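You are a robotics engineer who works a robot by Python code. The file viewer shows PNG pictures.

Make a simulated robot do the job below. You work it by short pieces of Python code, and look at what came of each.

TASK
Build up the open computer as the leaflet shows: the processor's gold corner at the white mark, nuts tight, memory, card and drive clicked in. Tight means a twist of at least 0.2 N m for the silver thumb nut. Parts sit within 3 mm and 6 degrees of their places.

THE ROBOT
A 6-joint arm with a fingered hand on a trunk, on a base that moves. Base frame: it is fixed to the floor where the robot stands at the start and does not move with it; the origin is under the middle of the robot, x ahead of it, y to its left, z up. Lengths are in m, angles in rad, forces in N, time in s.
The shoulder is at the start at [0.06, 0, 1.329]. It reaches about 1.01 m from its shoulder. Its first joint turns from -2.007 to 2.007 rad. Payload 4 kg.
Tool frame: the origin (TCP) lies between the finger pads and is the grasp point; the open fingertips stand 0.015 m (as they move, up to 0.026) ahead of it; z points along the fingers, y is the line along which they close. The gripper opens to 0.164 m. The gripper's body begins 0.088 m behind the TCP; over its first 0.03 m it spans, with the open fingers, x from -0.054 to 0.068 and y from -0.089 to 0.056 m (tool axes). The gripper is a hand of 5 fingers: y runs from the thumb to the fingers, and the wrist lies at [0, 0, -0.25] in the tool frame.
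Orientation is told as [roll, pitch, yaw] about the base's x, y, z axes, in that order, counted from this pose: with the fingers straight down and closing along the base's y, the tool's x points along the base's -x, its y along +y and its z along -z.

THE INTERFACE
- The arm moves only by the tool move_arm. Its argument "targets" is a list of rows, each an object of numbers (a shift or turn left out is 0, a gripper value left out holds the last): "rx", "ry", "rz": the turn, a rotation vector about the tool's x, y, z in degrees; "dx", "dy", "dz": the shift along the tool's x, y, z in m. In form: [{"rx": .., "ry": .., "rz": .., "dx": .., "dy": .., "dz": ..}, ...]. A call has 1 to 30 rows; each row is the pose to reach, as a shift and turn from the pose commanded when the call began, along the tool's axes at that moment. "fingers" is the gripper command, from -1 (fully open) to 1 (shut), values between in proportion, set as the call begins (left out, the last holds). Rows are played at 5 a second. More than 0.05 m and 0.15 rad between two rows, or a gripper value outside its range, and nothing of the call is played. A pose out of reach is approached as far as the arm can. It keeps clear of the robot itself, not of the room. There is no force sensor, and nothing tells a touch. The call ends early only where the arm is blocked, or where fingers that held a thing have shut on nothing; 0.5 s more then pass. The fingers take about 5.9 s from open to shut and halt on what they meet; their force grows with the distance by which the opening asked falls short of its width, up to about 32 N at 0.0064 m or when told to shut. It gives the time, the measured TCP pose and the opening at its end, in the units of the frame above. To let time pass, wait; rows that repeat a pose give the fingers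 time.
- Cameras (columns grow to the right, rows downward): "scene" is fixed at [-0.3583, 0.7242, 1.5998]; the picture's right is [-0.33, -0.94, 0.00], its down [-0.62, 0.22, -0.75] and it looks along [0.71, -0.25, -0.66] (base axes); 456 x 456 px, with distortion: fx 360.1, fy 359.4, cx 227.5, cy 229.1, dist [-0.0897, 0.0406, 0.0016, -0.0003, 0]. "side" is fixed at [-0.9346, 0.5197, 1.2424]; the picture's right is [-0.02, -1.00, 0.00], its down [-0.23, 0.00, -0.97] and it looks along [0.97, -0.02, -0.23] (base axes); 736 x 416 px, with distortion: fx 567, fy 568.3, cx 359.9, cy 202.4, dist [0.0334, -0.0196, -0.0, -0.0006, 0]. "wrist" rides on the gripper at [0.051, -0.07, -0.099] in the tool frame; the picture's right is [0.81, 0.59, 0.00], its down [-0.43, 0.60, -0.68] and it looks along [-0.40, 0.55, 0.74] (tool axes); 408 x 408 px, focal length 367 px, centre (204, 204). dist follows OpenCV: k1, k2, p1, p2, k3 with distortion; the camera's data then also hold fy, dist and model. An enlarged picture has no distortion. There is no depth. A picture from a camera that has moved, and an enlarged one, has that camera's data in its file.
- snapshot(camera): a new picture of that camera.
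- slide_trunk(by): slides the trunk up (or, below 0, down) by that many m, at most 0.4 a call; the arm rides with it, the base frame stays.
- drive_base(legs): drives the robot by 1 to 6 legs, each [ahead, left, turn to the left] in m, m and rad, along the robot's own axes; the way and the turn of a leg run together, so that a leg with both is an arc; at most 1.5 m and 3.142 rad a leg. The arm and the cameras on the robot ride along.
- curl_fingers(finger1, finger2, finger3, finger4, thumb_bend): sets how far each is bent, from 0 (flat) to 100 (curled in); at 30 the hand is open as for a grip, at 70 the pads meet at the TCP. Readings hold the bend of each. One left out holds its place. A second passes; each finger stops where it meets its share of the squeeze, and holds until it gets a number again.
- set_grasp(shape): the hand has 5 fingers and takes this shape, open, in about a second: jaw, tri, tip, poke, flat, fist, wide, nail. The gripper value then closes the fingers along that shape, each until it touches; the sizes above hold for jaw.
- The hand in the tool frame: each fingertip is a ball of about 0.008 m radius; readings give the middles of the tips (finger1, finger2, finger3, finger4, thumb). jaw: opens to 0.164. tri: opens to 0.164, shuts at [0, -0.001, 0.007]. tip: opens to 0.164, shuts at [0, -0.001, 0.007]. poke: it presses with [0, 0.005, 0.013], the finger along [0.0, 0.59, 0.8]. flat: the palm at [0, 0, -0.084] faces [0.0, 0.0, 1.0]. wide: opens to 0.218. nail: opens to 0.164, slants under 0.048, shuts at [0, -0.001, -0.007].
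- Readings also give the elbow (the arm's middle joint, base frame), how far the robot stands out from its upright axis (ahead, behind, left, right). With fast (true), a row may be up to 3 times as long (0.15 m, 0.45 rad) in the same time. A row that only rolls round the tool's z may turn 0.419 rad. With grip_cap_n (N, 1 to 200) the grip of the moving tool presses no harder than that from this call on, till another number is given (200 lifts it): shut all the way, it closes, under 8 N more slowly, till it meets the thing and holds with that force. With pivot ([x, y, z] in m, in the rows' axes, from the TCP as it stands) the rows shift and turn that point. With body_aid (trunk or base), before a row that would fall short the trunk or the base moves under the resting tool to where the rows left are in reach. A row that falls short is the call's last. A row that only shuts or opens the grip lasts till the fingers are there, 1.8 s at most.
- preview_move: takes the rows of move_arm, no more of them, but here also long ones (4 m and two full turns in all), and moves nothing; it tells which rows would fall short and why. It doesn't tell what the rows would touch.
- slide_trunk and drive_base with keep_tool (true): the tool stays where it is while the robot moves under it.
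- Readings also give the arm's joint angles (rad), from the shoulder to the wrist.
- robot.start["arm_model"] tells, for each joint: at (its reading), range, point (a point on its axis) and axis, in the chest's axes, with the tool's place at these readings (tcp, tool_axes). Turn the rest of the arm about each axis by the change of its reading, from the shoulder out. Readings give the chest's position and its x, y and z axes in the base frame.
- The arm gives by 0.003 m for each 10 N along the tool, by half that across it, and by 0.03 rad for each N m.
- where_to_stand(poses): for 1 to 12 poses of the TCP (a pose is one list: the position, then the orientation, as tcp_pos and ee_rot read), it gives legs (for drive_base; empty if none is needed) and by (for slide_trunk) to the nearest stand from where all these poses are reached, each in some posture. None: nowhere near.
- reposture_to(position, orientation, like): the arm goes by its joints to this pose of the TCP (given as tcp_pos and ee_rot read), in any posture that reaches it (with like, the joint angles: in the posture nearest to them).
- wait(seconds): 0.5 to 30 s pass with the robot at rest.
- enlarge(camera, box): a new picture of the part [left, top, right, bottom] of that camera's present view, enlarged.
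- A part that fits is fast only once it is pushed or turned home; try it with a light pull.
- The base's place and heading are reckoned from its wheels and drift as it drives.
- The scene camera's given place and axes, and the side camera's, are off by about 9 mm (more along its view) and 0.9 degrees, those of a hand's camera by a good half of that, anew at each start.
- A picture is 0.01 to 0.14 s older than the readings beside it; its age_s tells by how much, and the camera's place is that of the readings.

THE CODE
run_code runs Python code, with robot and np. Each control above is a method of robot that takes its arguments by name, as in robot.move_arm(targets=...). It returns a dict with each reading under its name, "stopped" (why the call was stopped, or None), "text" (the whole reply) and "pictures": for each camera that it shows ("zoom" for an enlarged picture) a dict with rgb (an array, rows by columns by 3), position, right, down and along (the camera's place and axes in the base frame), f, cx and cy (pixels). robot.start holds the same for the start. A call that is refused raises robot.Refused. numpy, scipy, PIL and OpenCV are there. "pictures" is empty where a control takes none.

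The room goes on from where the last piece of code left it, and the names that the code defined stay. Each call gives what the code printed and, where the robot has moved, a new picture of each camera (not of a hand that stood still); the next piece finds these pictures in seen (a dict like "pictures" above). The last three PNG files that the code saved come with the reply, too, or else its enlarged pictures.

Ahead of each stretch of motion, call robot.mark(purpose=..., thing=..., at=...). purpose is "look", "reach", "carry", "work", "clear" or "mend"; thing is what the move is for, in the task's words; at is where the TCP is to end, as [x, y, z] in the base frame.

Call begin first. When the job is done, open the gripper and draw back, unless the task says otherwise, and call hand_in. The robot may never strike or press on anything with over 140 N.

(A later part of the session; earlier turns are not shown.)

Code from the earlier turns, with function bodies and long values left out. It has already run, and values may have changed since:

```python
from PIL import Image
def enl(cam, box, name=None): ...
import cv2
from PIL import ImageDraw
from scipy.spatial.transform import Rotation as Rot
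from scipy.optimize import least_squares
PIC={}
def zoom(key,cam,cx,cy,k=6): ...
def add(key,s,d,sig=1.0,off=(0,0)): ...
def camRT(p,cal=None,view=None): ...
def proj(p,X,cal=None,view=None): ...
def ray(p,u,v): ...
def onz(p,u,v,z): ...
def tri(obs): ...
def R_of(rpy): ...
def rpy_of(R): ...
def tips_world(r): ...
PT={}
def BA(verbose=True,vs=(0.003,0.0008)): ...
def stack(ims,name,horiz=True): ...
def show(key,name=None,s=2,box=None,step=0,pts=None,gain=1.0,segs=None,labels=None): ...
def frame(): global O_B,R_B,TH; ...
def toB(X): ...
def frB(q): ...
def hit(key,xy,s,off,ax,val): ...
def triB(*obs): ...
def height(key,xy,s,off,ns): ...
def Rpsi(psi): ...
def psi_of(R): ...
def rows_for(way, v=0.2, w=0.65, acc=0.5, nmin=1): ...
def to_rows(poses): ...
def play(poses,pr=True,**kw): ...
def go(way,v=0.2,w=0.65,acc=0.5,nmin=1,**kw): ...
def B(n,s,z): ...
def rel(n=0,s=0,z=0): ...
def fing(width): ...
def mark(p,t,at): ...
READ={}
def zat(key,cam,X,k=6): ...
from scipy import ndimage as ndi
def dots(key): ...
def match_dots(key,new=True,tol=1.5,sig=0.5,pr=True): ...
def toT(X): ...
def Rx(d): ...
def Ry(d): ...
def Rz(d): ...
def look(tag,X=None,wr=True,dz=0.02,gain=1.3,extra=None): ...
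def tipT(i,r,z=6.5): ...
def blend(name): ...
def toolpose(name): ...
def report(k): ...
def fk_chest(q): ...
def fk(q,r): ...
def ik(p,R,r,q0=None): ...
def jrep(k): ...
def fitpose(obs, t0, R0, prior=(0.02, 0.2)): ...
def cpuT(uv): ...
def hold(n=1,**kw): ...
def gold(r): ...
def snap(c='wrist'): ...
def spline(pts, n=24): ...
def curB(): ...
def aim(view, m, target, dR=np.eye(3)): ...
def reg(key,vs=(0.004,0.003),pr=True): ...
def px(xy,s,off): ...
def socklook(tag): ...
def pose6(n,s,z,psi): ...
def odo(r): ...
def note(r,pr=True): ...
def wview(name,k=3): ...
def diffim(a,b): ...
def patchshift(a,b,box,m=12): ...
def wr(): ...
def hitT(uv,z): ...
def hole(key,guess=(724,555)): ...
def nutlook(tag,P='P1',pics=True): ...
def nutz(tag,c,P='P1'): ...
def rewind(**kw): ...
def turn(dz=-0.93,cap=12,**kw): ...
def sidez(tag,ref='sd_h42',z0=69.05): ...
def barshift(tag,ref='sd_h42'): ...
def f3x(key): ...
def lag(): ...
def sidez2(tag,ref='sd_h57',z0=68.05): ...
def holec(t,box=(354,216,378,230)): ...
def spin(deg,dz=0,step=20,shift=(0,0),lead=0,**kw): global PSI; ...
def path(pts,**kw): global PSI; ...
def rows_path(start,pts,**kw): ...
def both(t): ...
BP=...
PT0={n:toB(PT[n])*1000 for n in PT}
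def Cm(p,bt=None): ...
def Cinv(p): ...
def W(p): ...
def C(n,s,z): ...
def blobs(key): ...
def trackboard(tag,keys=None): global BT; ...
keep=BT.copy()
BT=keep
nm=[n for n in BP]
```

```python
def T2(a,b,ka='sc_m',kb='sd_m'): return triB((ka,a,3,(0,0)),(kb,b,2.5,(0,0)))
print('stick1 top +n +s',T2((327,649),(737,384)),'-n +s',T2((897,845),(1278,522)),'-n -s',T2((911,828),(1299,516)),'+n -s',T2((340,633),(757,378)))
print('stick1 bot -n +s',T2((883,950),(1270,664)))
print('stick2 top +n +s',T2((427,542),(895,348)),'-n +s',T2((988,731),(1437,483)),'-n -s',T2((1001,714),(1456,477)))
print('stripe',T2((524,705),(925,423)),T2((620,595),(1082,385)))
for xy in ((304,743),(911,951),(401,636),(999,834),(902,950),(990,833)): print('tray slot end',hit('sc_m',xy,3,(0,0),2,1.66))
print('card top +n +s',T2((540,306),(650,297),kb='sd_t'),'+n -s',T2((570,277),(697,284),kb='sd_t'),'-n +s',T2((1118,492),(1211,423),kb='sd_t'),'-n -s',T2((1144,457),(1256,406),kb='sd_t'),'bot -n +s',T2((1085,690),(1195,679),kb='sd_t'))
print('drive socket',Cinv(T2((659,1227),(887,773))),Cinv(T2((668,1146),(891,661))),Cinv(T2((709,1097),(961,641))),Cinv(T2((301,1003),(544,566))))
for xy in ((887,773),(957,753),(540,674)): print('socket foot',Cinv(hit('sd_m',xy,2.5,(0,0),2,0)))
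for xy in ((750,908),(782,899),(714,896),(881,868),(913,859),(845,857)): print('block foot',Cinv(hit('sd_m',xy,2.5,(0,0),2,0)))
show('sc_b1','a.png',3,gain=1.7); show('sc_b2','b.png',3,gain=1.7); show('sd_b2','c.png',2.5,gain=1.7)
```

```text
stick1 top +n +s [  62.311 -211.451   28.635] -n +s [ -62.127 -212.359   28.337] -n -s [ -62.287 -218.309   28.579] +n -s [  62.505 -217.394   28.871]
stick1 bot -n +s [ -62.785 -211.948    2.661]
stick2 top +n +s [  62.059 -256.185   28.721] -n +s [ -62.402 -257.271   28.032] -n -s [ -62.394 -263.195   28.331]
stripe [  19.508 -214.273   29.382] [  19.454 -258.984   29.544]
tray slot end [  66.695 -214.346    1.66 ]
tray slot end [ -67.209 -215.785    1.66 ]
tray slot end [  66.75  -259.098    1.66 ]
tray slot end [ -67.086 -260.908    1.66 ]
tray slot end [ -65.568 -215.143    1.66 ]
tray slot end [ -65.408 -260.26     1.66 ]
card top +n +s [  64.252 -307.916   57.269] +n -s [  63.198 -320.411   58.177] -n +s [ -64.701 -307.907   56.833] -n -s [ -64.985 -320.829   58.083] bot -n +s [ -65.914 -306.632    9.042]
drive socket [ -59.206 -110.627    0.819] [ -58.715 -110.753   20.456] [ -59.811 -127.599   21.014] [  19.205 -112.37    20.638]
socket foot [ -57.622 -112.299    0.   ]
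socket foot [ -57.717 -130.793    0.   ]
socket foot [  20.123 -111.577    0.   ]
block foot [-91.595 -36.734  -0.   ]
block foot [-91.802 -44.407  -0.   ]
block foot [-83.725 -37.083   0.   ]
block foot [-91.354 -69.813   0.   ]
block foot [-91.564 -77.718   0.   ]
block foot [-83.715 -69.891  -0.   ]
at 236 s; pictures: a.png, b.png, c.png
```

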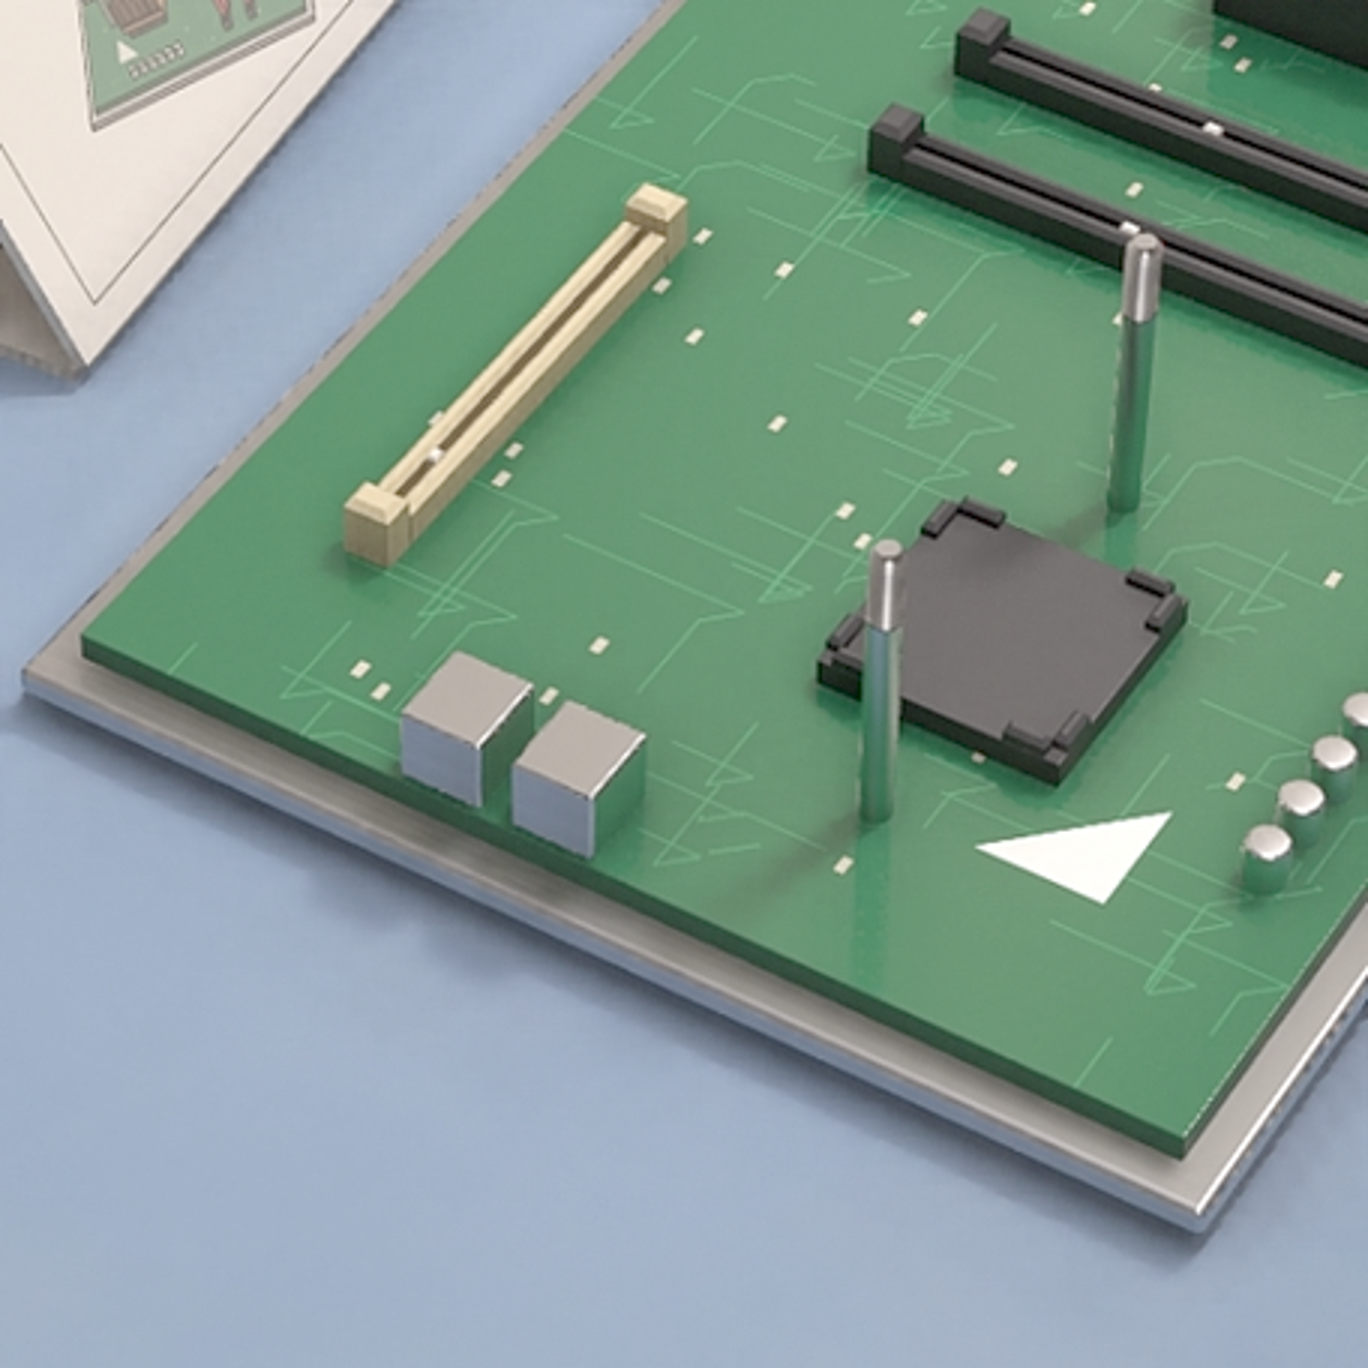

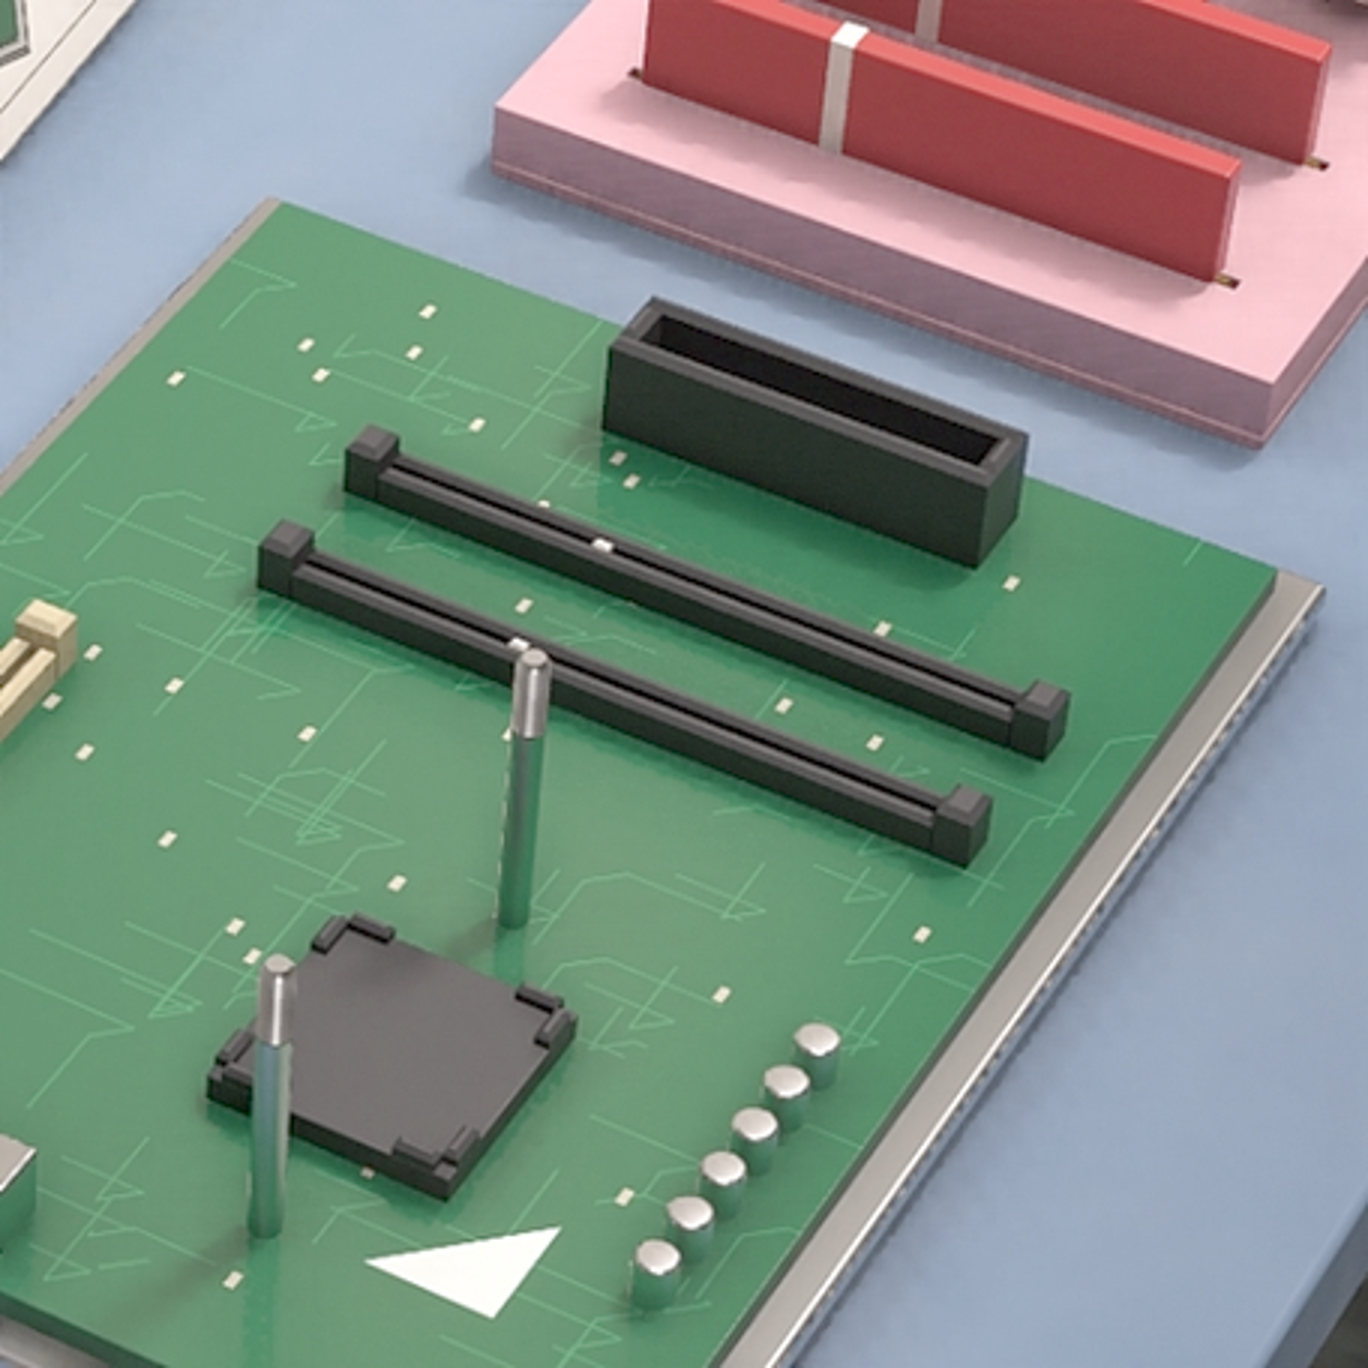

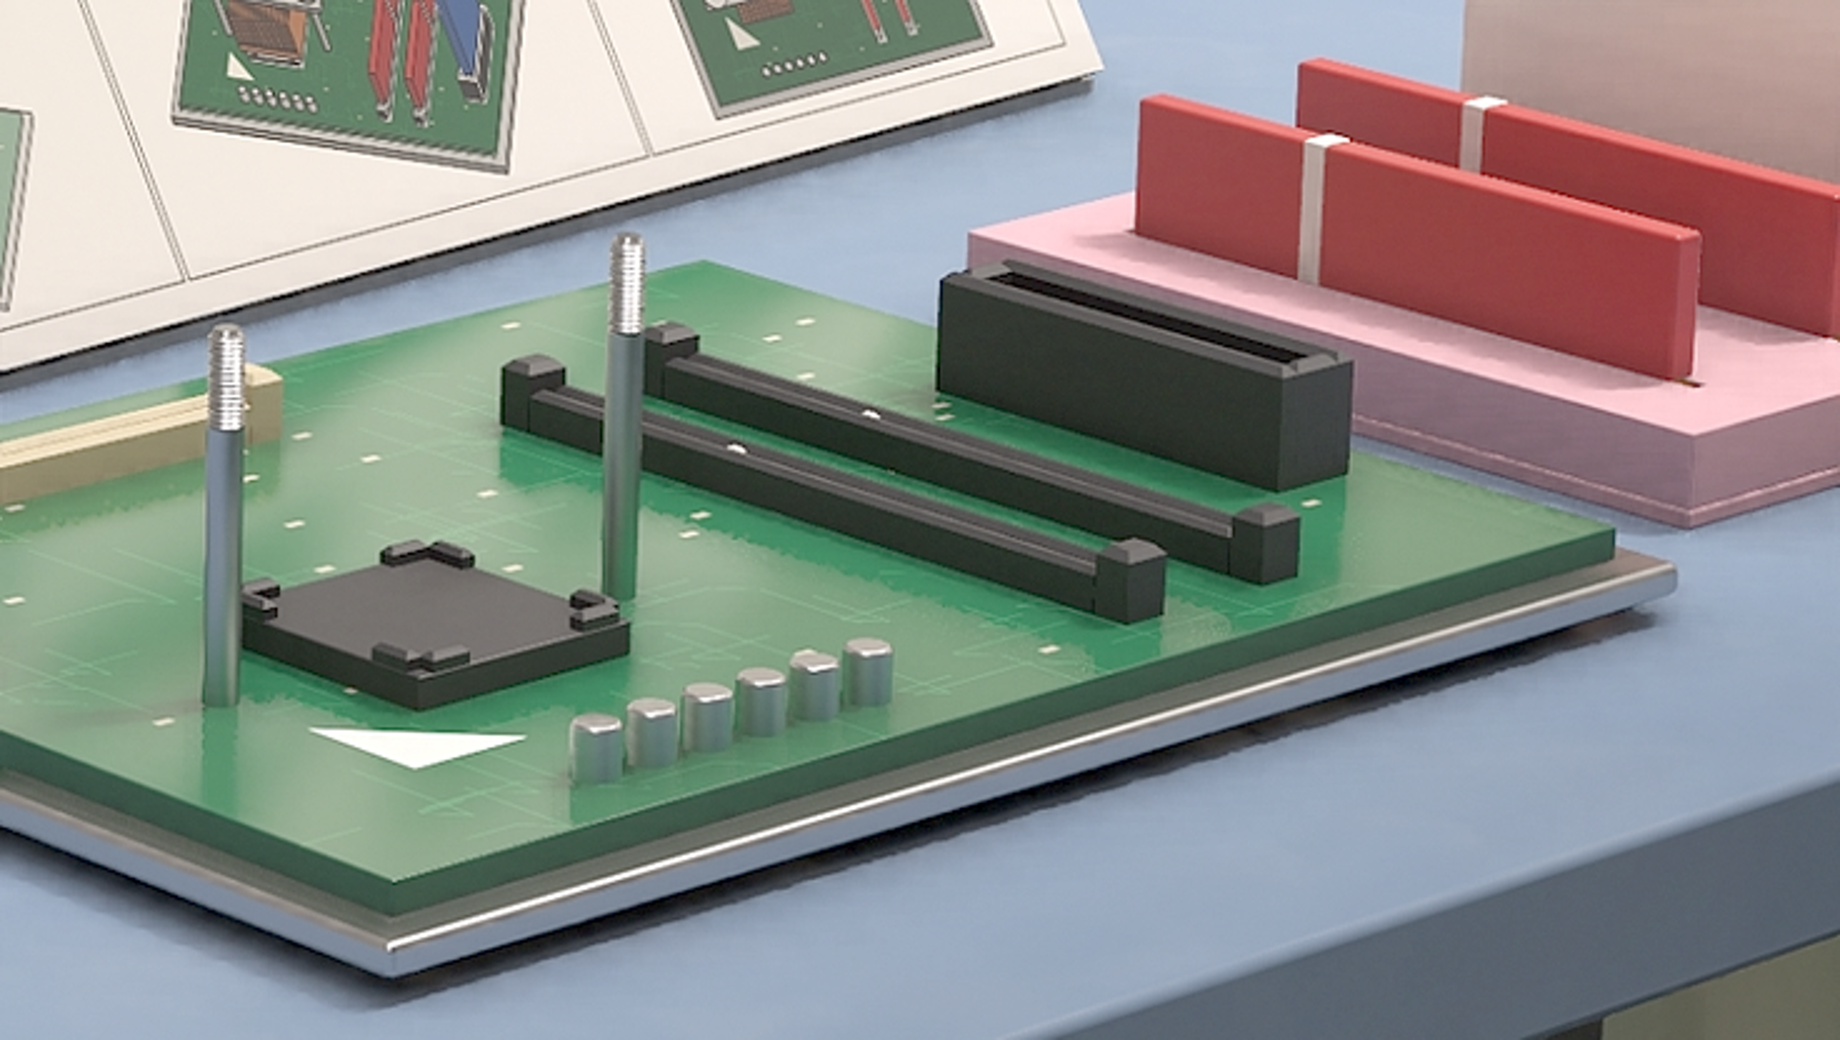

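```python
for k,s,pts in (('sc_b2',3,[(258,584),(292,599),(931,851),(965,867),(989,838),(345,487),(378,501),(1010,746),(1044,760),(1065,733),(603,427),(975,569),(1019,516)]),
                ('sd_b2',2.5,[(501,423),(526,432),(1095,613),(1129,624),(1163,614),(1228,575),(1262,585),(1297,576),(936,389),(1278,491),(1348,471)]),
                ('sc_b1',3,[(345,549),(387,567),(412,540),(668,265),(686,245)])):
    print(k,[tuple(np.round(hit(k,p,s,(0,0),2,0)[:2],1).tolist()) for p in pts])
def boxE(lo,hi):
    E=[]; lo=np.array(lo,float); hi=np.array(hi,float)
    for ax in range(3):
        o=[a for a in range(3) if a!=ax]
        for i in (0,1):
            for j in (0,1):
                p=lo.copy(); p[o[0]]=(lo,hi)[i][o[0]]; p[o[1]]=(lo,hi)[j][o[1]]; q=p.copy(); q[ax]=hi[ax]
                n1=np.zeros(3); n1[o[0]]=2*i-1; n2=np.zeros(3); n2[o[1]]=2*j-1; E.append((p,q,n1,n2))
    return E
def camB(key): return toB(camRT(PIC[key])[1])*1000
def vis(key,E,t,R):
    c=(camB(key)-t)@R
    return [(e,int(e[2]@(c-e[0])>0)+int(e[3]@(c-e[0])>0)) for e in E]
def segsof(key,E,t=np.zeros(3),R=np.eye(3),col=(0,255,255,160),hidden=False):
    return [tuple(map(tuple,proj(key,W(np.array([t+R@e[0],t+R@e[1]])))))+(col,) for e,v in vis(key,E,t,R) if v or hidden]
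def slotE(c): 
    return boxE((-83.7,c+1.2,0),(44.2,c+3.6,7),)+boxE((-83.7,c-3.6,0),(44.2,c-1.2,7))+boxE((-91.7,c-4,0),(-83.7,c+4,10.5))+boxE((44.2,c-4,0),(52.2,c+4,10.5))
SL=slotE(-40.3)+slotE(-73.3)+boxE((-57.7,-130.5,0),(20.3,-112,21))+boxE((70.3,86,0),(79.9,94,10.5))+boxE((70.3,-13,0),(79.9,-5,10.5))
show('sc_b2','a.png',5,[70,90,370,300],gain=1.9,segs=segsof('sc_b2',SL))
show('w61','b.png',2.5,[0,0,500,560],gain=1.7,segs=segsof('w61',SL))
show('w62','c.png',2,[0,200,720,900],gain=1.7,segs=segsof('w62',SL))
```

```text
sc_b2 [(52.9, -36.7), (45.4, -36.3), (-84.8, -36.7), (-91.7, -36.1), (-92.1, -45.2), (52.8, -70.0), (45.5, -69.7), (-85.1, -69.6), (-91.9, -69.4), (-92.1, -78.1), (19.5, -111.8), (-58.8, -111.3), (-59.3, -129.7)]
sd_b2 [(53.5, -36.6), (46.8, -36.2), (-84.0, -36.7), (-91.4, -36.6), (-91.3, -45.0), (-83.9, -69.3), (-91.0, -69.6), (-91.4, -77.8), (20.7, -112.0), (-57.8, -112.2), (-57.6, -130.7)]
sc_b1 [(80.0, 100.1), (71.3, 100.0), (71.3, 92.0), (70.5, 6.4), (70.6, -0.1)]
at 236 s; pictures: a.png, b.png, c.png
```

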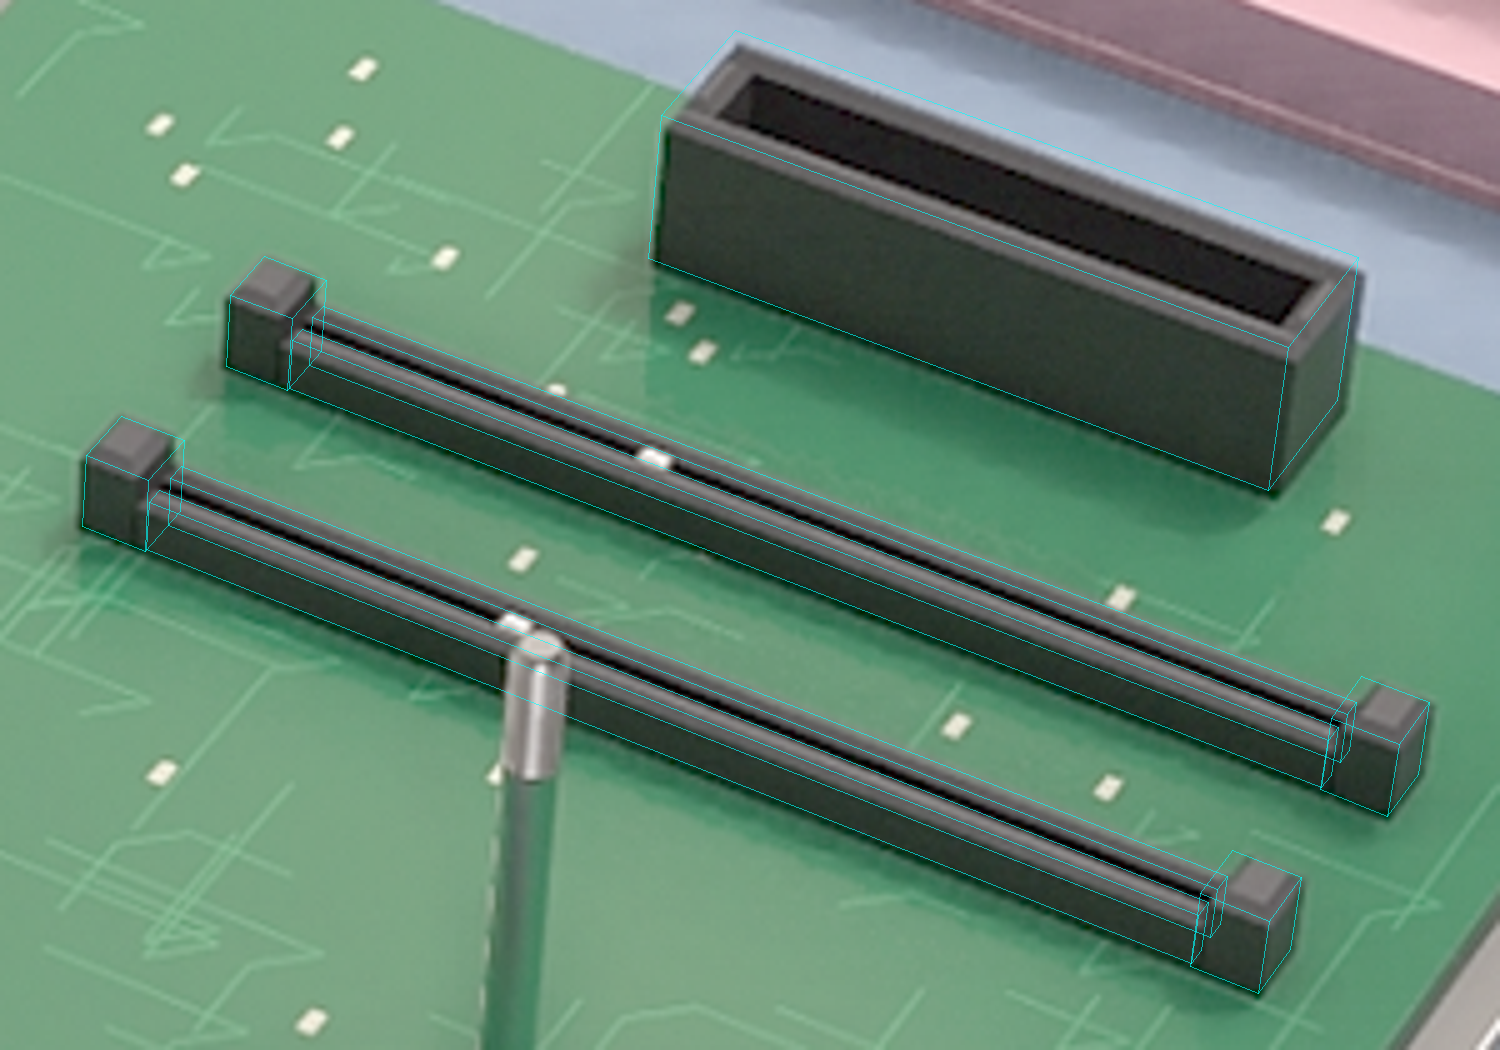

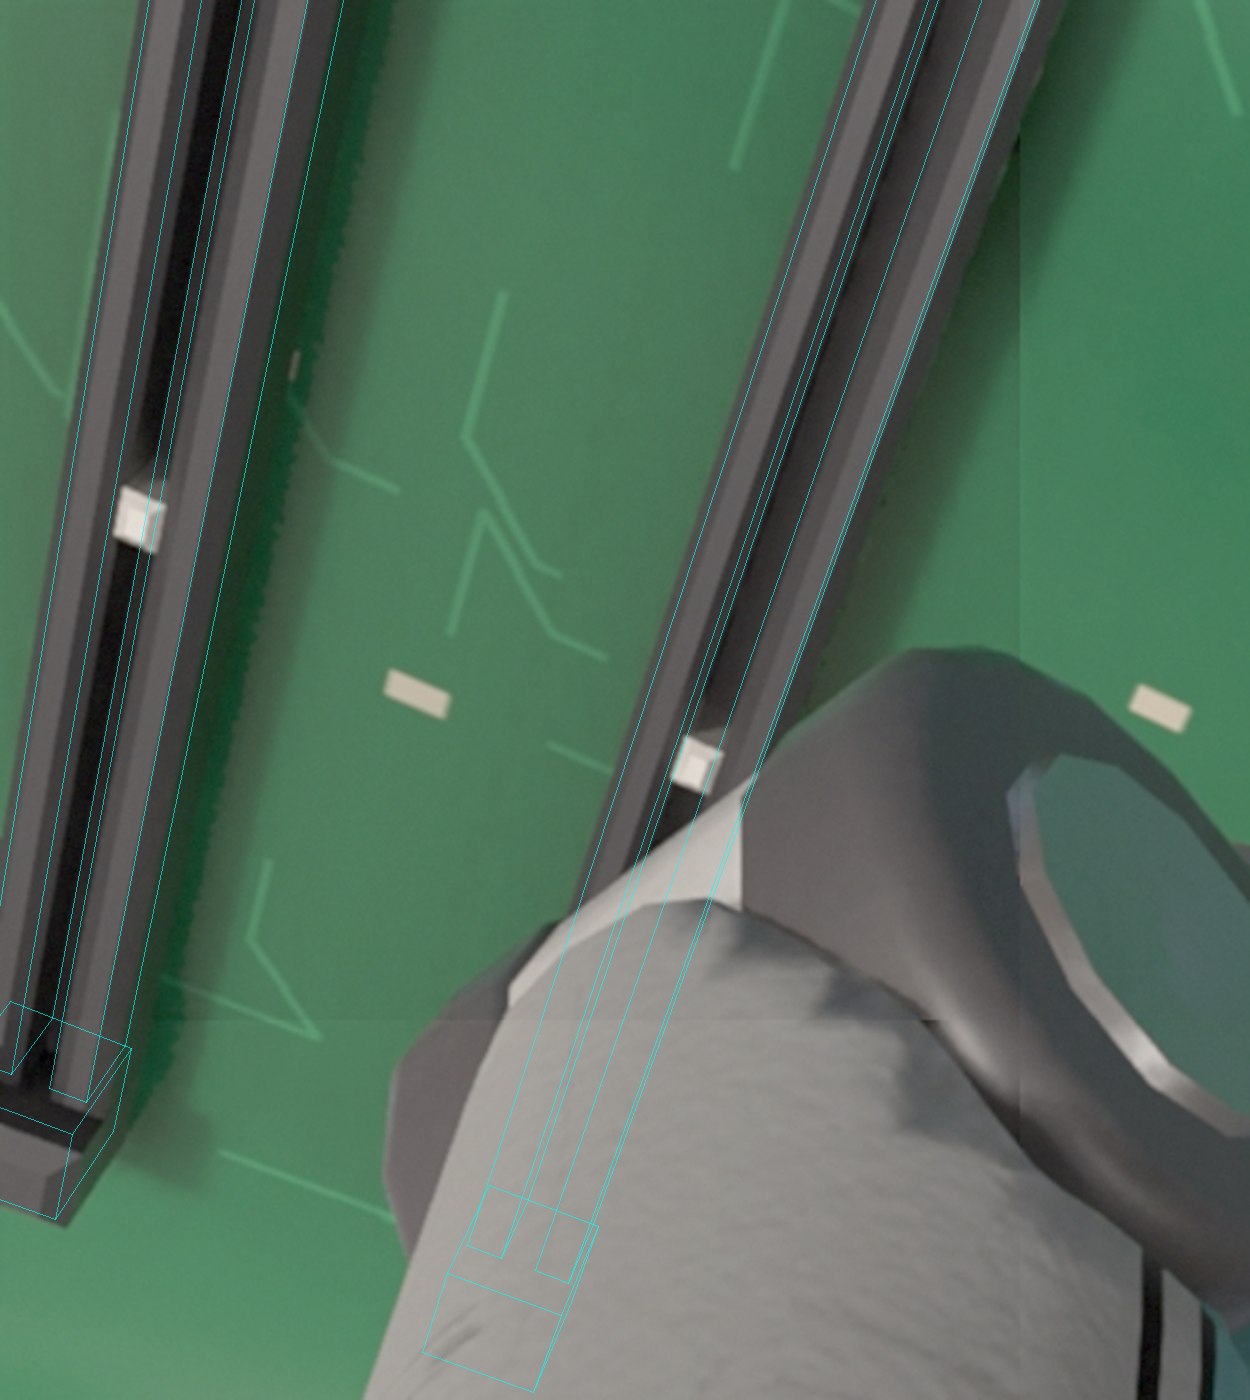

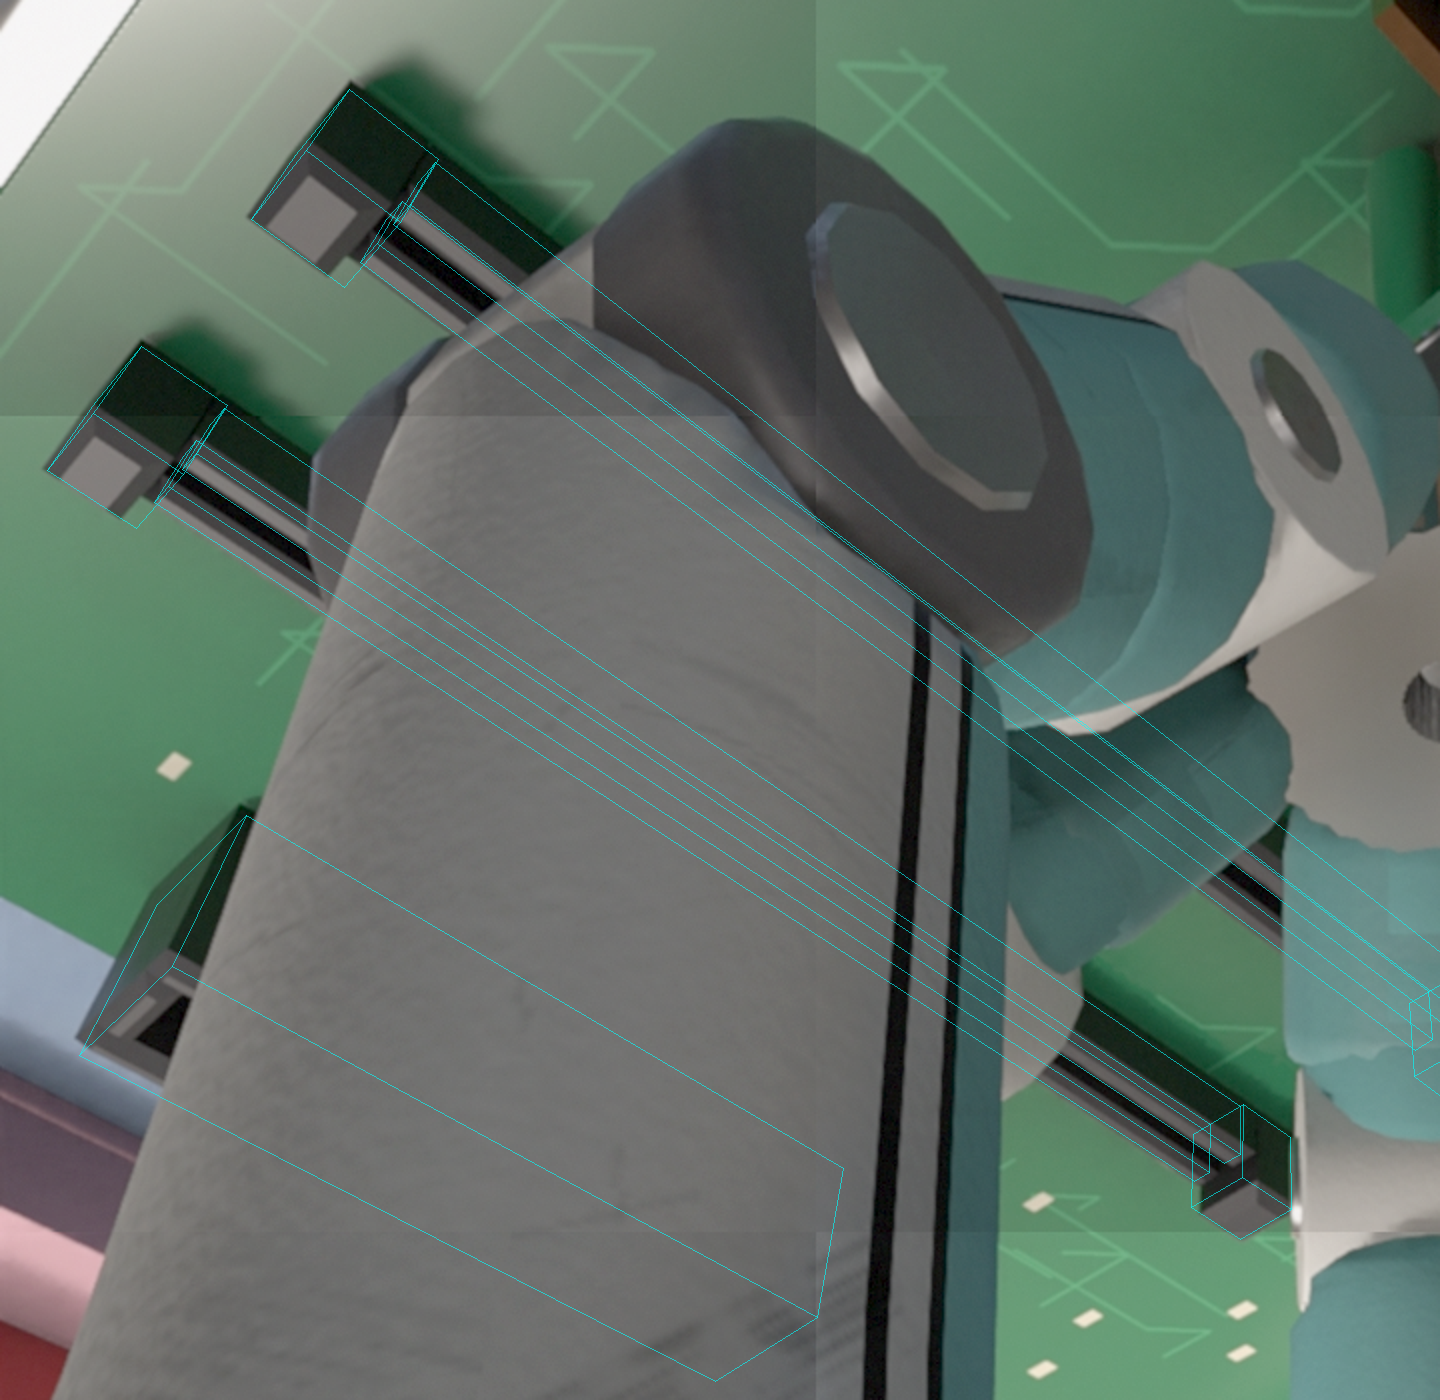

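```python
def rect(key,O,U,V,ur,vr,s=8,gain=1.5,grid=10):
    u=np.arange(ur[0],ur[1],1/s); v=np.arange(vr[0],vr[1],1/s); uu,vv=np.meshgrid(u,v)
    X=O+uu[...,None]*U/1000+vv[...,None]*V/1000; q=proj(key,X).astype(np.float32)-.5
    a=cv2.remap(PIC[key]['rgb'],q[...,0],q[...,1],cv2.INTER_CUBIC); a=(255*(a/255.)**(1/gain)).astype(np.uint8)
    im=Image.fromarray(a); d=ImageDraw.Draw(im,'RGBA')
    if grid:
        for x in range(int(np.ceil(ur[0]/grid))*grid,int(ur[1]),grid): d.line([((x-ur[0])*s,0),((x-ur[0])*s,a.shape[0])],fill=(255,255,0,90)); d.text(((x-ur[0])*s+2,2),str(x),fill=(255,255,0))
        for y in range(int(np.ceil(vr[0]/grid))*grid,int(vr[1]),grid): d.line([(0,(y-vr[0])*s),(a.shape[1],(y-vr[0])*s)],fill=(255,255,0,90)); d.text((2,(y-vr[0])*s+2),str(y),fill=(255,255,0))
    return im
def prof(tag,ang,key=None):
    t,R=toolpose('w'+tag); U=R@np.array([np.sin(np.radians(ang)),np.cos(np.radians(ang)),0])
    return rect(key or 'sd_h'+tag,t,U,R[:,2],(-5,90),(-100,25),s=7)
stack([prof('52',180),prof('55',-108),prof('55',108)],'a.png')
stack([prof('50',180),prof('56',-108),prof('56',36)],'b.png')
print([ (k,READ[k][0].get('shape'),READ[k][0]['grip_width']) for k in READ if k in PIC and READ[k][0].get('shape')!='jaw'])
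```

```text
[('w1', 'tri', 0.0592), ('w2', 'tri', 0.0533), ('w3', 'tri', 0.0533), ('w4', 'tri', 0.0412), ('w5', 'tri', 0.0392), ('w6', 'tri', 0.0512), ('w7', 'tri', 0.039), ('w8', 'tri', 0.0535), ('w9', 'tri', 0.0531), ('w10', 'tri', 0.041), ('w11', 'tri', 0.0397), ('w12', 'tri', 0.0519), ('w13', 'tri', 0.0433), ('w14', 'tri', 0.0411), ('w15', 'nail', 0.1563), ('w16', 'nail', 0.0472), ('w17', 'nail', 0.0472), ('w18', 'nail', 0.0385), ('w19', 'nail', 0.0383), ('w20', 'nail', 0.0386), ('w21', 'nail', 0.0386), ('w22', 'nail', 0.0386), ('w23', 'nail', 0.0415), ('w24', 'nail', 0.0482), ('w25', 'nail', 0.0484), ('w26', 'nail', 0.0484), ('w27', 'tri', 0.0772), ('w28', 'tri', 0.0772), ('w30', 'tri', 0.0772), ('w31', 'tri', 0.0558), ('w32', 'tri', 0.0559), ('w33', 'tri', 0.055), ('w34', 'tri', 0.055)]
at 236 s; pictures: a.png, b.png
```

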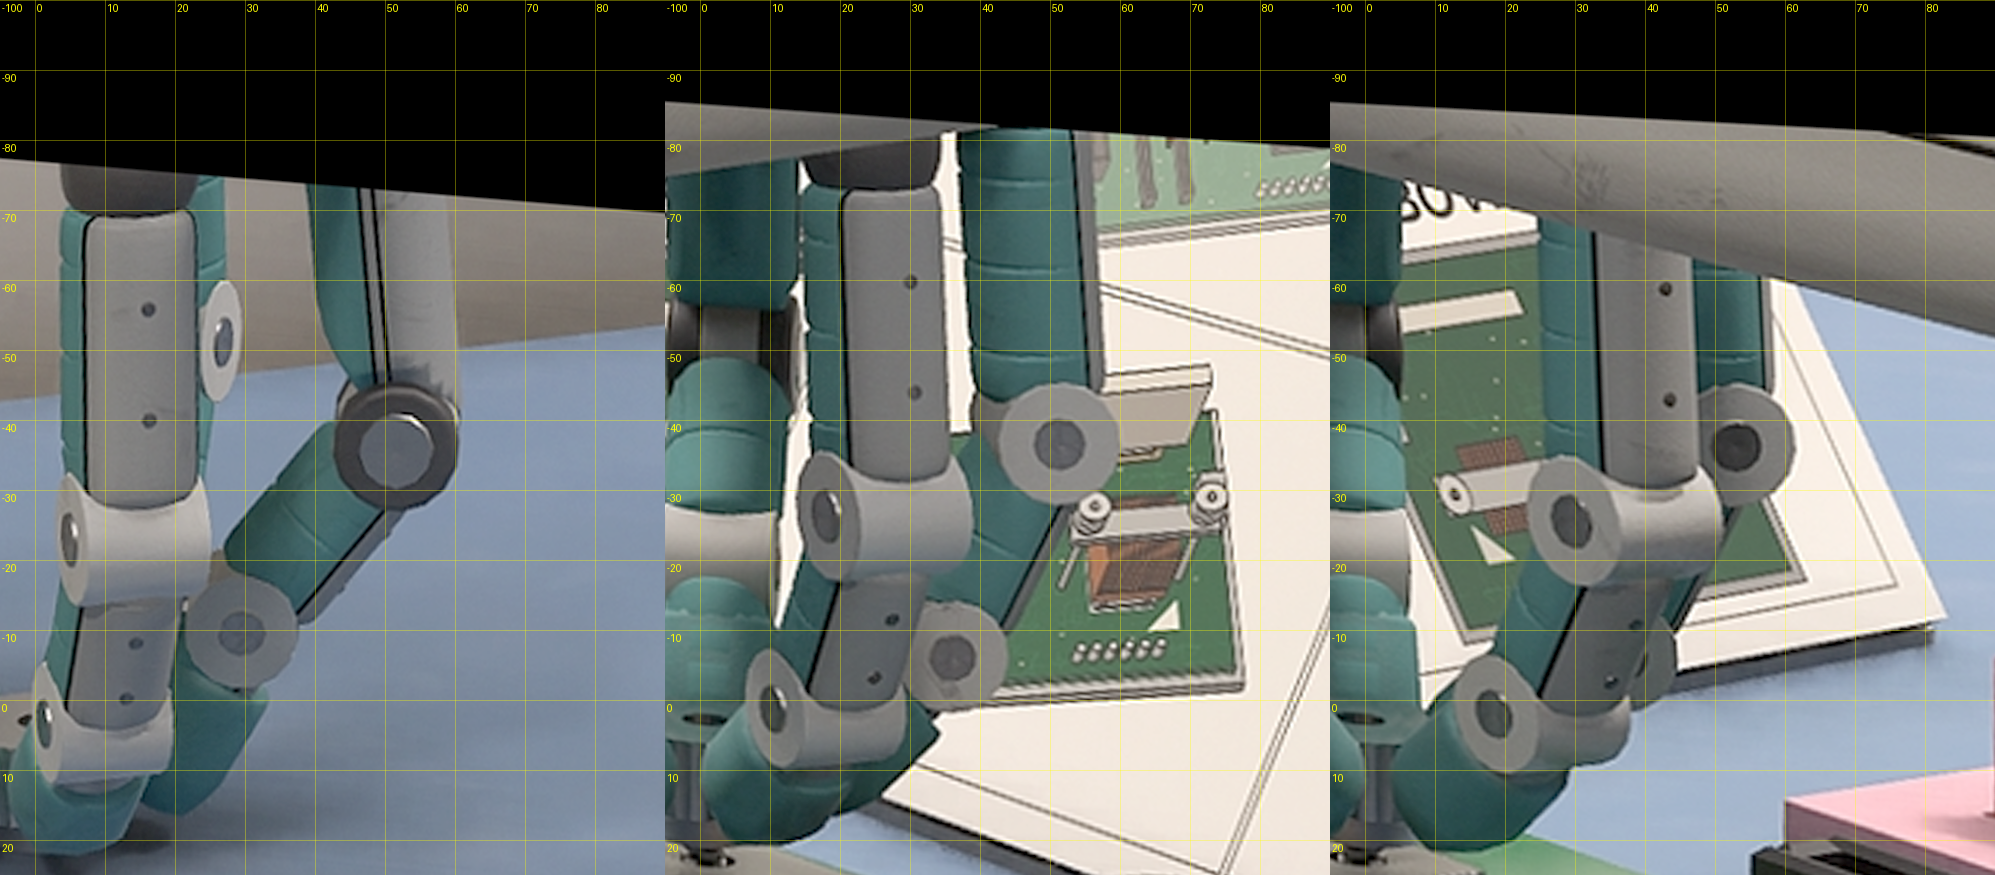

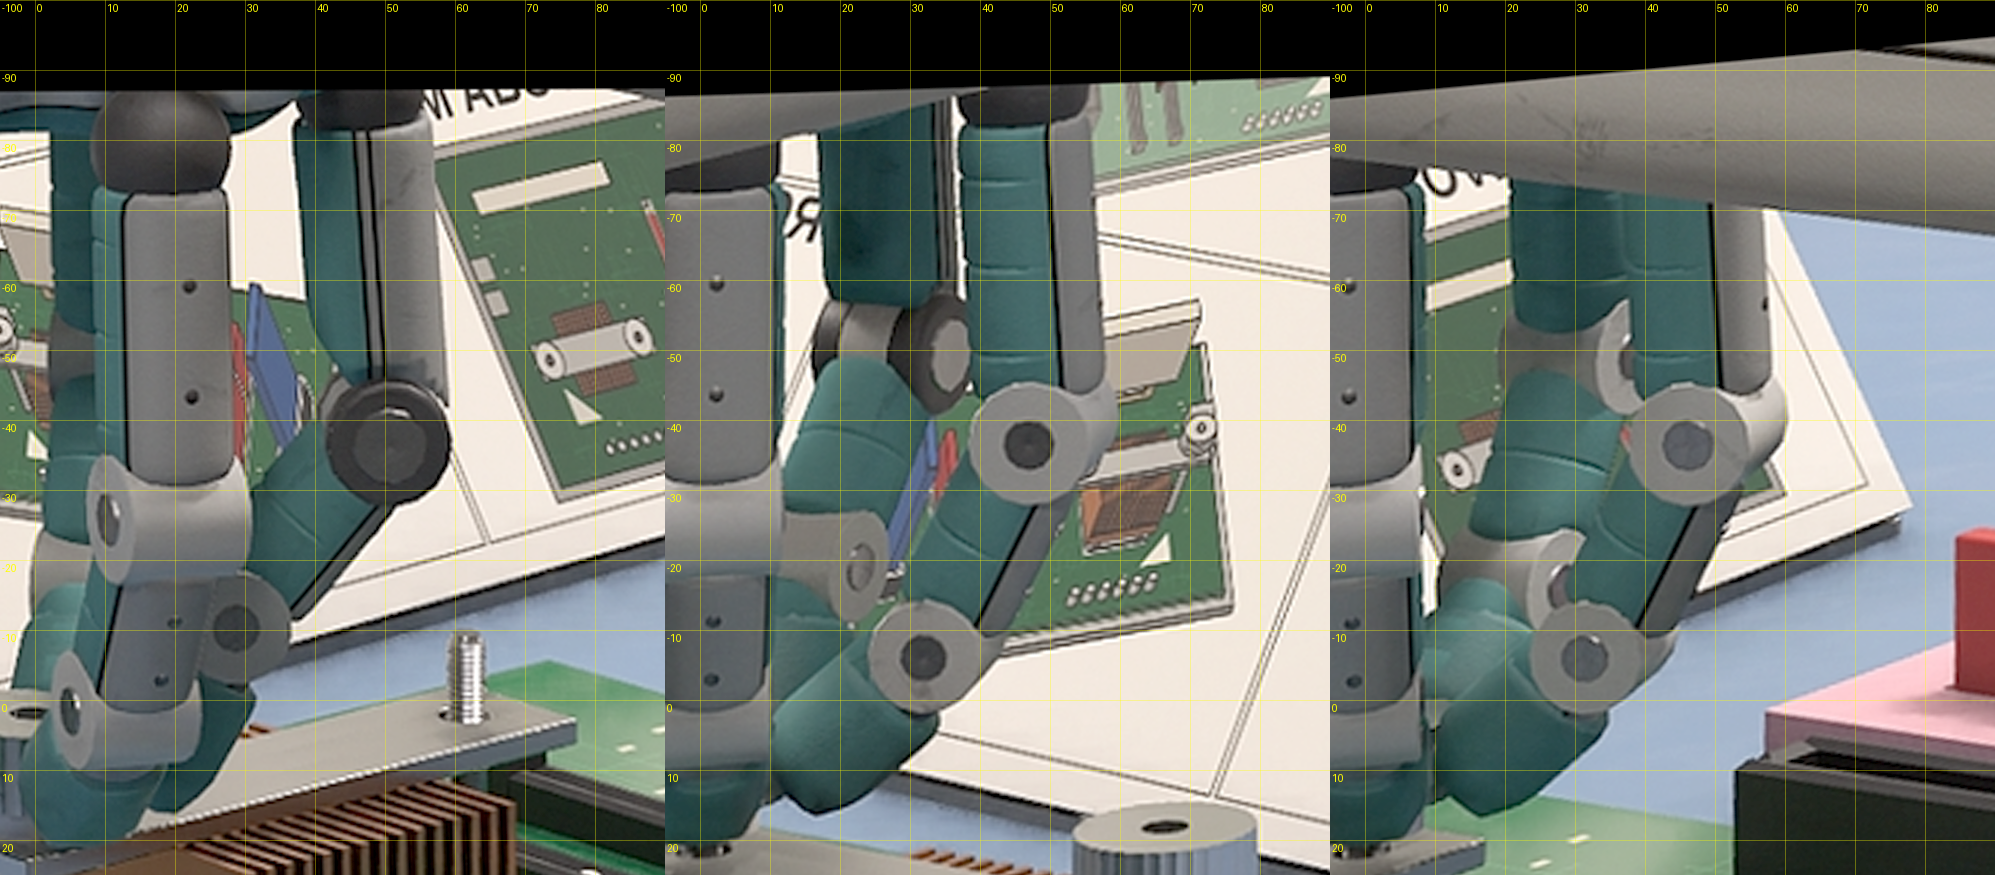

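```python
def samples(key,dims,rho,t,R,step=3.0,crease=False,off=(0,0,0)):
    h=np.array(dims)/2-rho; c=(camB(key)-t)@R-off; out=[]
    for p,q,n1,n2 in boxE(-h,h):
        d=(q-p)/np.linalg.norm(q-p); L=np.linalg.norm(q-p); k=max(2,int(L/(step if L>40 else step/2)))
        for u in (np.arange(k)+.5)/k:
            x=p+(q-p)*u; v=c-x; v1,v2=n1@v>rho,n2@v>rho
            if v1!=v2:
                n=np.cross(d,v); n/=np.linalg.norm(n); n*=np.sign(n@(n1+n2)); out.append((x/h,n,d,1))
            elif v1 and crease: out.append((x/h,(n1+n2)/np.sqrt(2),d,2))
    return out
def chroma(a): a=a.astype(float); return a/(a.sum(-1,keepdims=True)+15)
isred=lambda c:(c[0]>1.75*c[1])&(c[0]>1.6*c[2])&(c[0]>30)
isteal=lambda c:(c[1]>1.12*c[0])&(c[2]>1.08*c[0])&(c[2]<1.12*c[1])&(c[2]>0.8*c[1])
def edgeobs(key,dims,rho,t,R,inside,rad,crease=False,outside=None,off=(0,0,0),mask=None):
    a=PIC[key]['rgb'].astype(np.float32); H,Wd=a.shape[:2]; ob=[]; h=np.array(dims)/2-rho
    for xn,n,d,kind in samples(key,dims,rho,t,R,crease=crease,off=np.array(off)):
        x=xn*h+rho*n+off; u=proj(key,W(np.array([t+R@x,t+R@(x+d),t+R@(x+n)])))
        e=u[1]-u[0]; sc=np.linalg.norm(u[2]-u[0]); 
        if np.linalg.norm(e)<1e-3: continue
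        e/=np.linalg.norm(e); nn=np.array([-e[1],e[0]]); nn*=np.sign(nn@(u[2]-u[0])) or 1
        mmpx=PIC[key]['f']/np.linalg.norm(camB(key)-t-R@x); r=max(rad*mmpx,1.6)
        if not(r+5<u[0,0]<Wd-r-5 and r+5<u[0,1]<H-r-5): continue
        if mask is not None and mask(key,t+R@x): continue
        s=np.arange(-r-3,r+3.01,.25); P=u[0]-.5+s[:,None,None]*nn+np.array([-1,0,1])[None,:,None]*e
        pr=cv2.remap(a,P[...,0].astype(np.float32),P[...,1].astype(np.float32),cv2.INTER_LINEAR).mean(1)
        g=np.linalg.norm(ndi.gaussian_filter1d(pr,2.5,axis=0,order=1),axis=1)*4; best=None
        for i in range(12,len(s)-12):
            if g[i]>=g[i-1] and g[i]>g[i+1] and g[i]>4:
                ci,co=pr[i-10],pr[i+10]
                ok=inside(ci) and (inside(co) if kind==2 else (outside(co) if outside else not inside(co)))
                if ok and (best is None or g[i]>g[best]): best=i
        if best is not None:
            i=best; de=0.5*(g[i-1]-g[i+1])/(g[i-1]-2*g[i]+g[i+1]); ob.append((key,xn,n,u[0]+(s[i]+.25*de)*nn,nn,mmpx,kind))
    return ob
def fitbox(keys,dims,t,R,inside,rho=1.0,rads=(2.0,1.0,0.6),freedims=False,pts=(),pr=True,**kw):
    t=np.array(t,float); dims=np.array(dims,float); off=np.array(kw.get('off',(0,0,0)))
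    for rad in rads:
        ob=[o for k in keys for o in edgeobs(k,dims,rho,t,R,inside,rad,**kw)]
        G={k:[np.array([o[j] for o in ob if o[0]==k]) for j in range(1,7)] for k in keys if any(o[0]==k for o in ob)}
        def f(x):
            Rn=Rot.from_rotvec(np.radians(x[3:6])).as_matrix()@R; tn=t+x[:3]; h=(dims+x[6:])/2-rho; r=[]
            for k,(xn,n,uv,nn,mm,kd) in G.items(): r.append(((proj(k,W(tn+(xn*h+rho*n+off)@Rn.T))-uv)*nn).sum(1)/mm/0.2/kd)
            for k,m,uv,sg in pts: r.append((proj(k,W(tn+Rn@np.array(m,float)))-uv)/sg)
            return np.concatenate(r+[x[:6]/3,x[6:]/(2 if freedims else 1e-3)])
        s=least_squares(f,np.zeros(9),loss='soft_l1'); R=Rot.from_rotvec(np.radians(s.x[3:6])).as_matrix()@R; t=t+s.x[:3]
        if freedims: dims=dims+s.x[6:]
    if pr: print('t',t.round(2),'rot',np.degrees(Rot.from_matrix(R).as_rotvec()).round(2),'dims',dims.round(2),{k:len(v[0]) for k,v in G.items()},'rms mm %.2f'%(0.2*np.sqrt((f(np.zeros(9))[:len(ob)]**2).mean())))
    global LOB; LOB=ob
    return t,R
def ov(key,dims,t,R,s=3,box=None,gain=1.3,more=[],pad=25,hidden=False):
    h=np.array(dims)/2; sg=segsof(key,boxE(-h,h),t,R,col=(0,255,255,110),hidden=hidden)+more
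    if box is None:
        P=np.array([p for q in sg for p in q[:2]]); H,Wd=PIC[key]['rgb'].shape[:2]; box=[max(P[:,0].min()-pad,0),max(P[:,1].min()-pad,0),min(P[:,0].max()+pad,Wd),min(P[:,1].max()+pad,H)]
    return show(key,None,s,box,gain=gain,segs=sg,pts=[o[3] for o in LOB if o[0]==key])
def vstack(ims,name):
    im=Image.new('RGB',(max(i.width for i in ims),sum(i.height for i in ims))); y=0
    for i in ims: im.paste(i,(0,y)); y+=i.height
    im.save(name)
SD=(125,6.4,26.6)
tA,RA=fitbox(['sc_m','sd_m'],SD,(0,-214.9,15.8),np.eye(3),isred,rho=0.8,freedims=True)
vstack([ov('sc_m',SD,tA,RA,5),ov('sd_m',SD,tA,RA,5)],'a.png')
tB_,RB_=fitbox(['sc_m','sd_m'],SD,(0,-259.8,15.8),np.eye(3),isred,rho=0.8,freedims=True)
```

```text
t [  -0.12 -214.66   15.53] rot [ 0.11  0.02 -0.06] dims [125.73   6.81  26.91] {'sc_m': 116, 'sd_m': 83} rms mm 0.15
t [  -0.19 -259.6    15.55] rot [-0.35  0.1  -0.24] dims [125.71   7.12  26.84] {'sc_m': 85, 'sd_m': 78} rms mm 0.17
at 236 s; pictures: a.png
```

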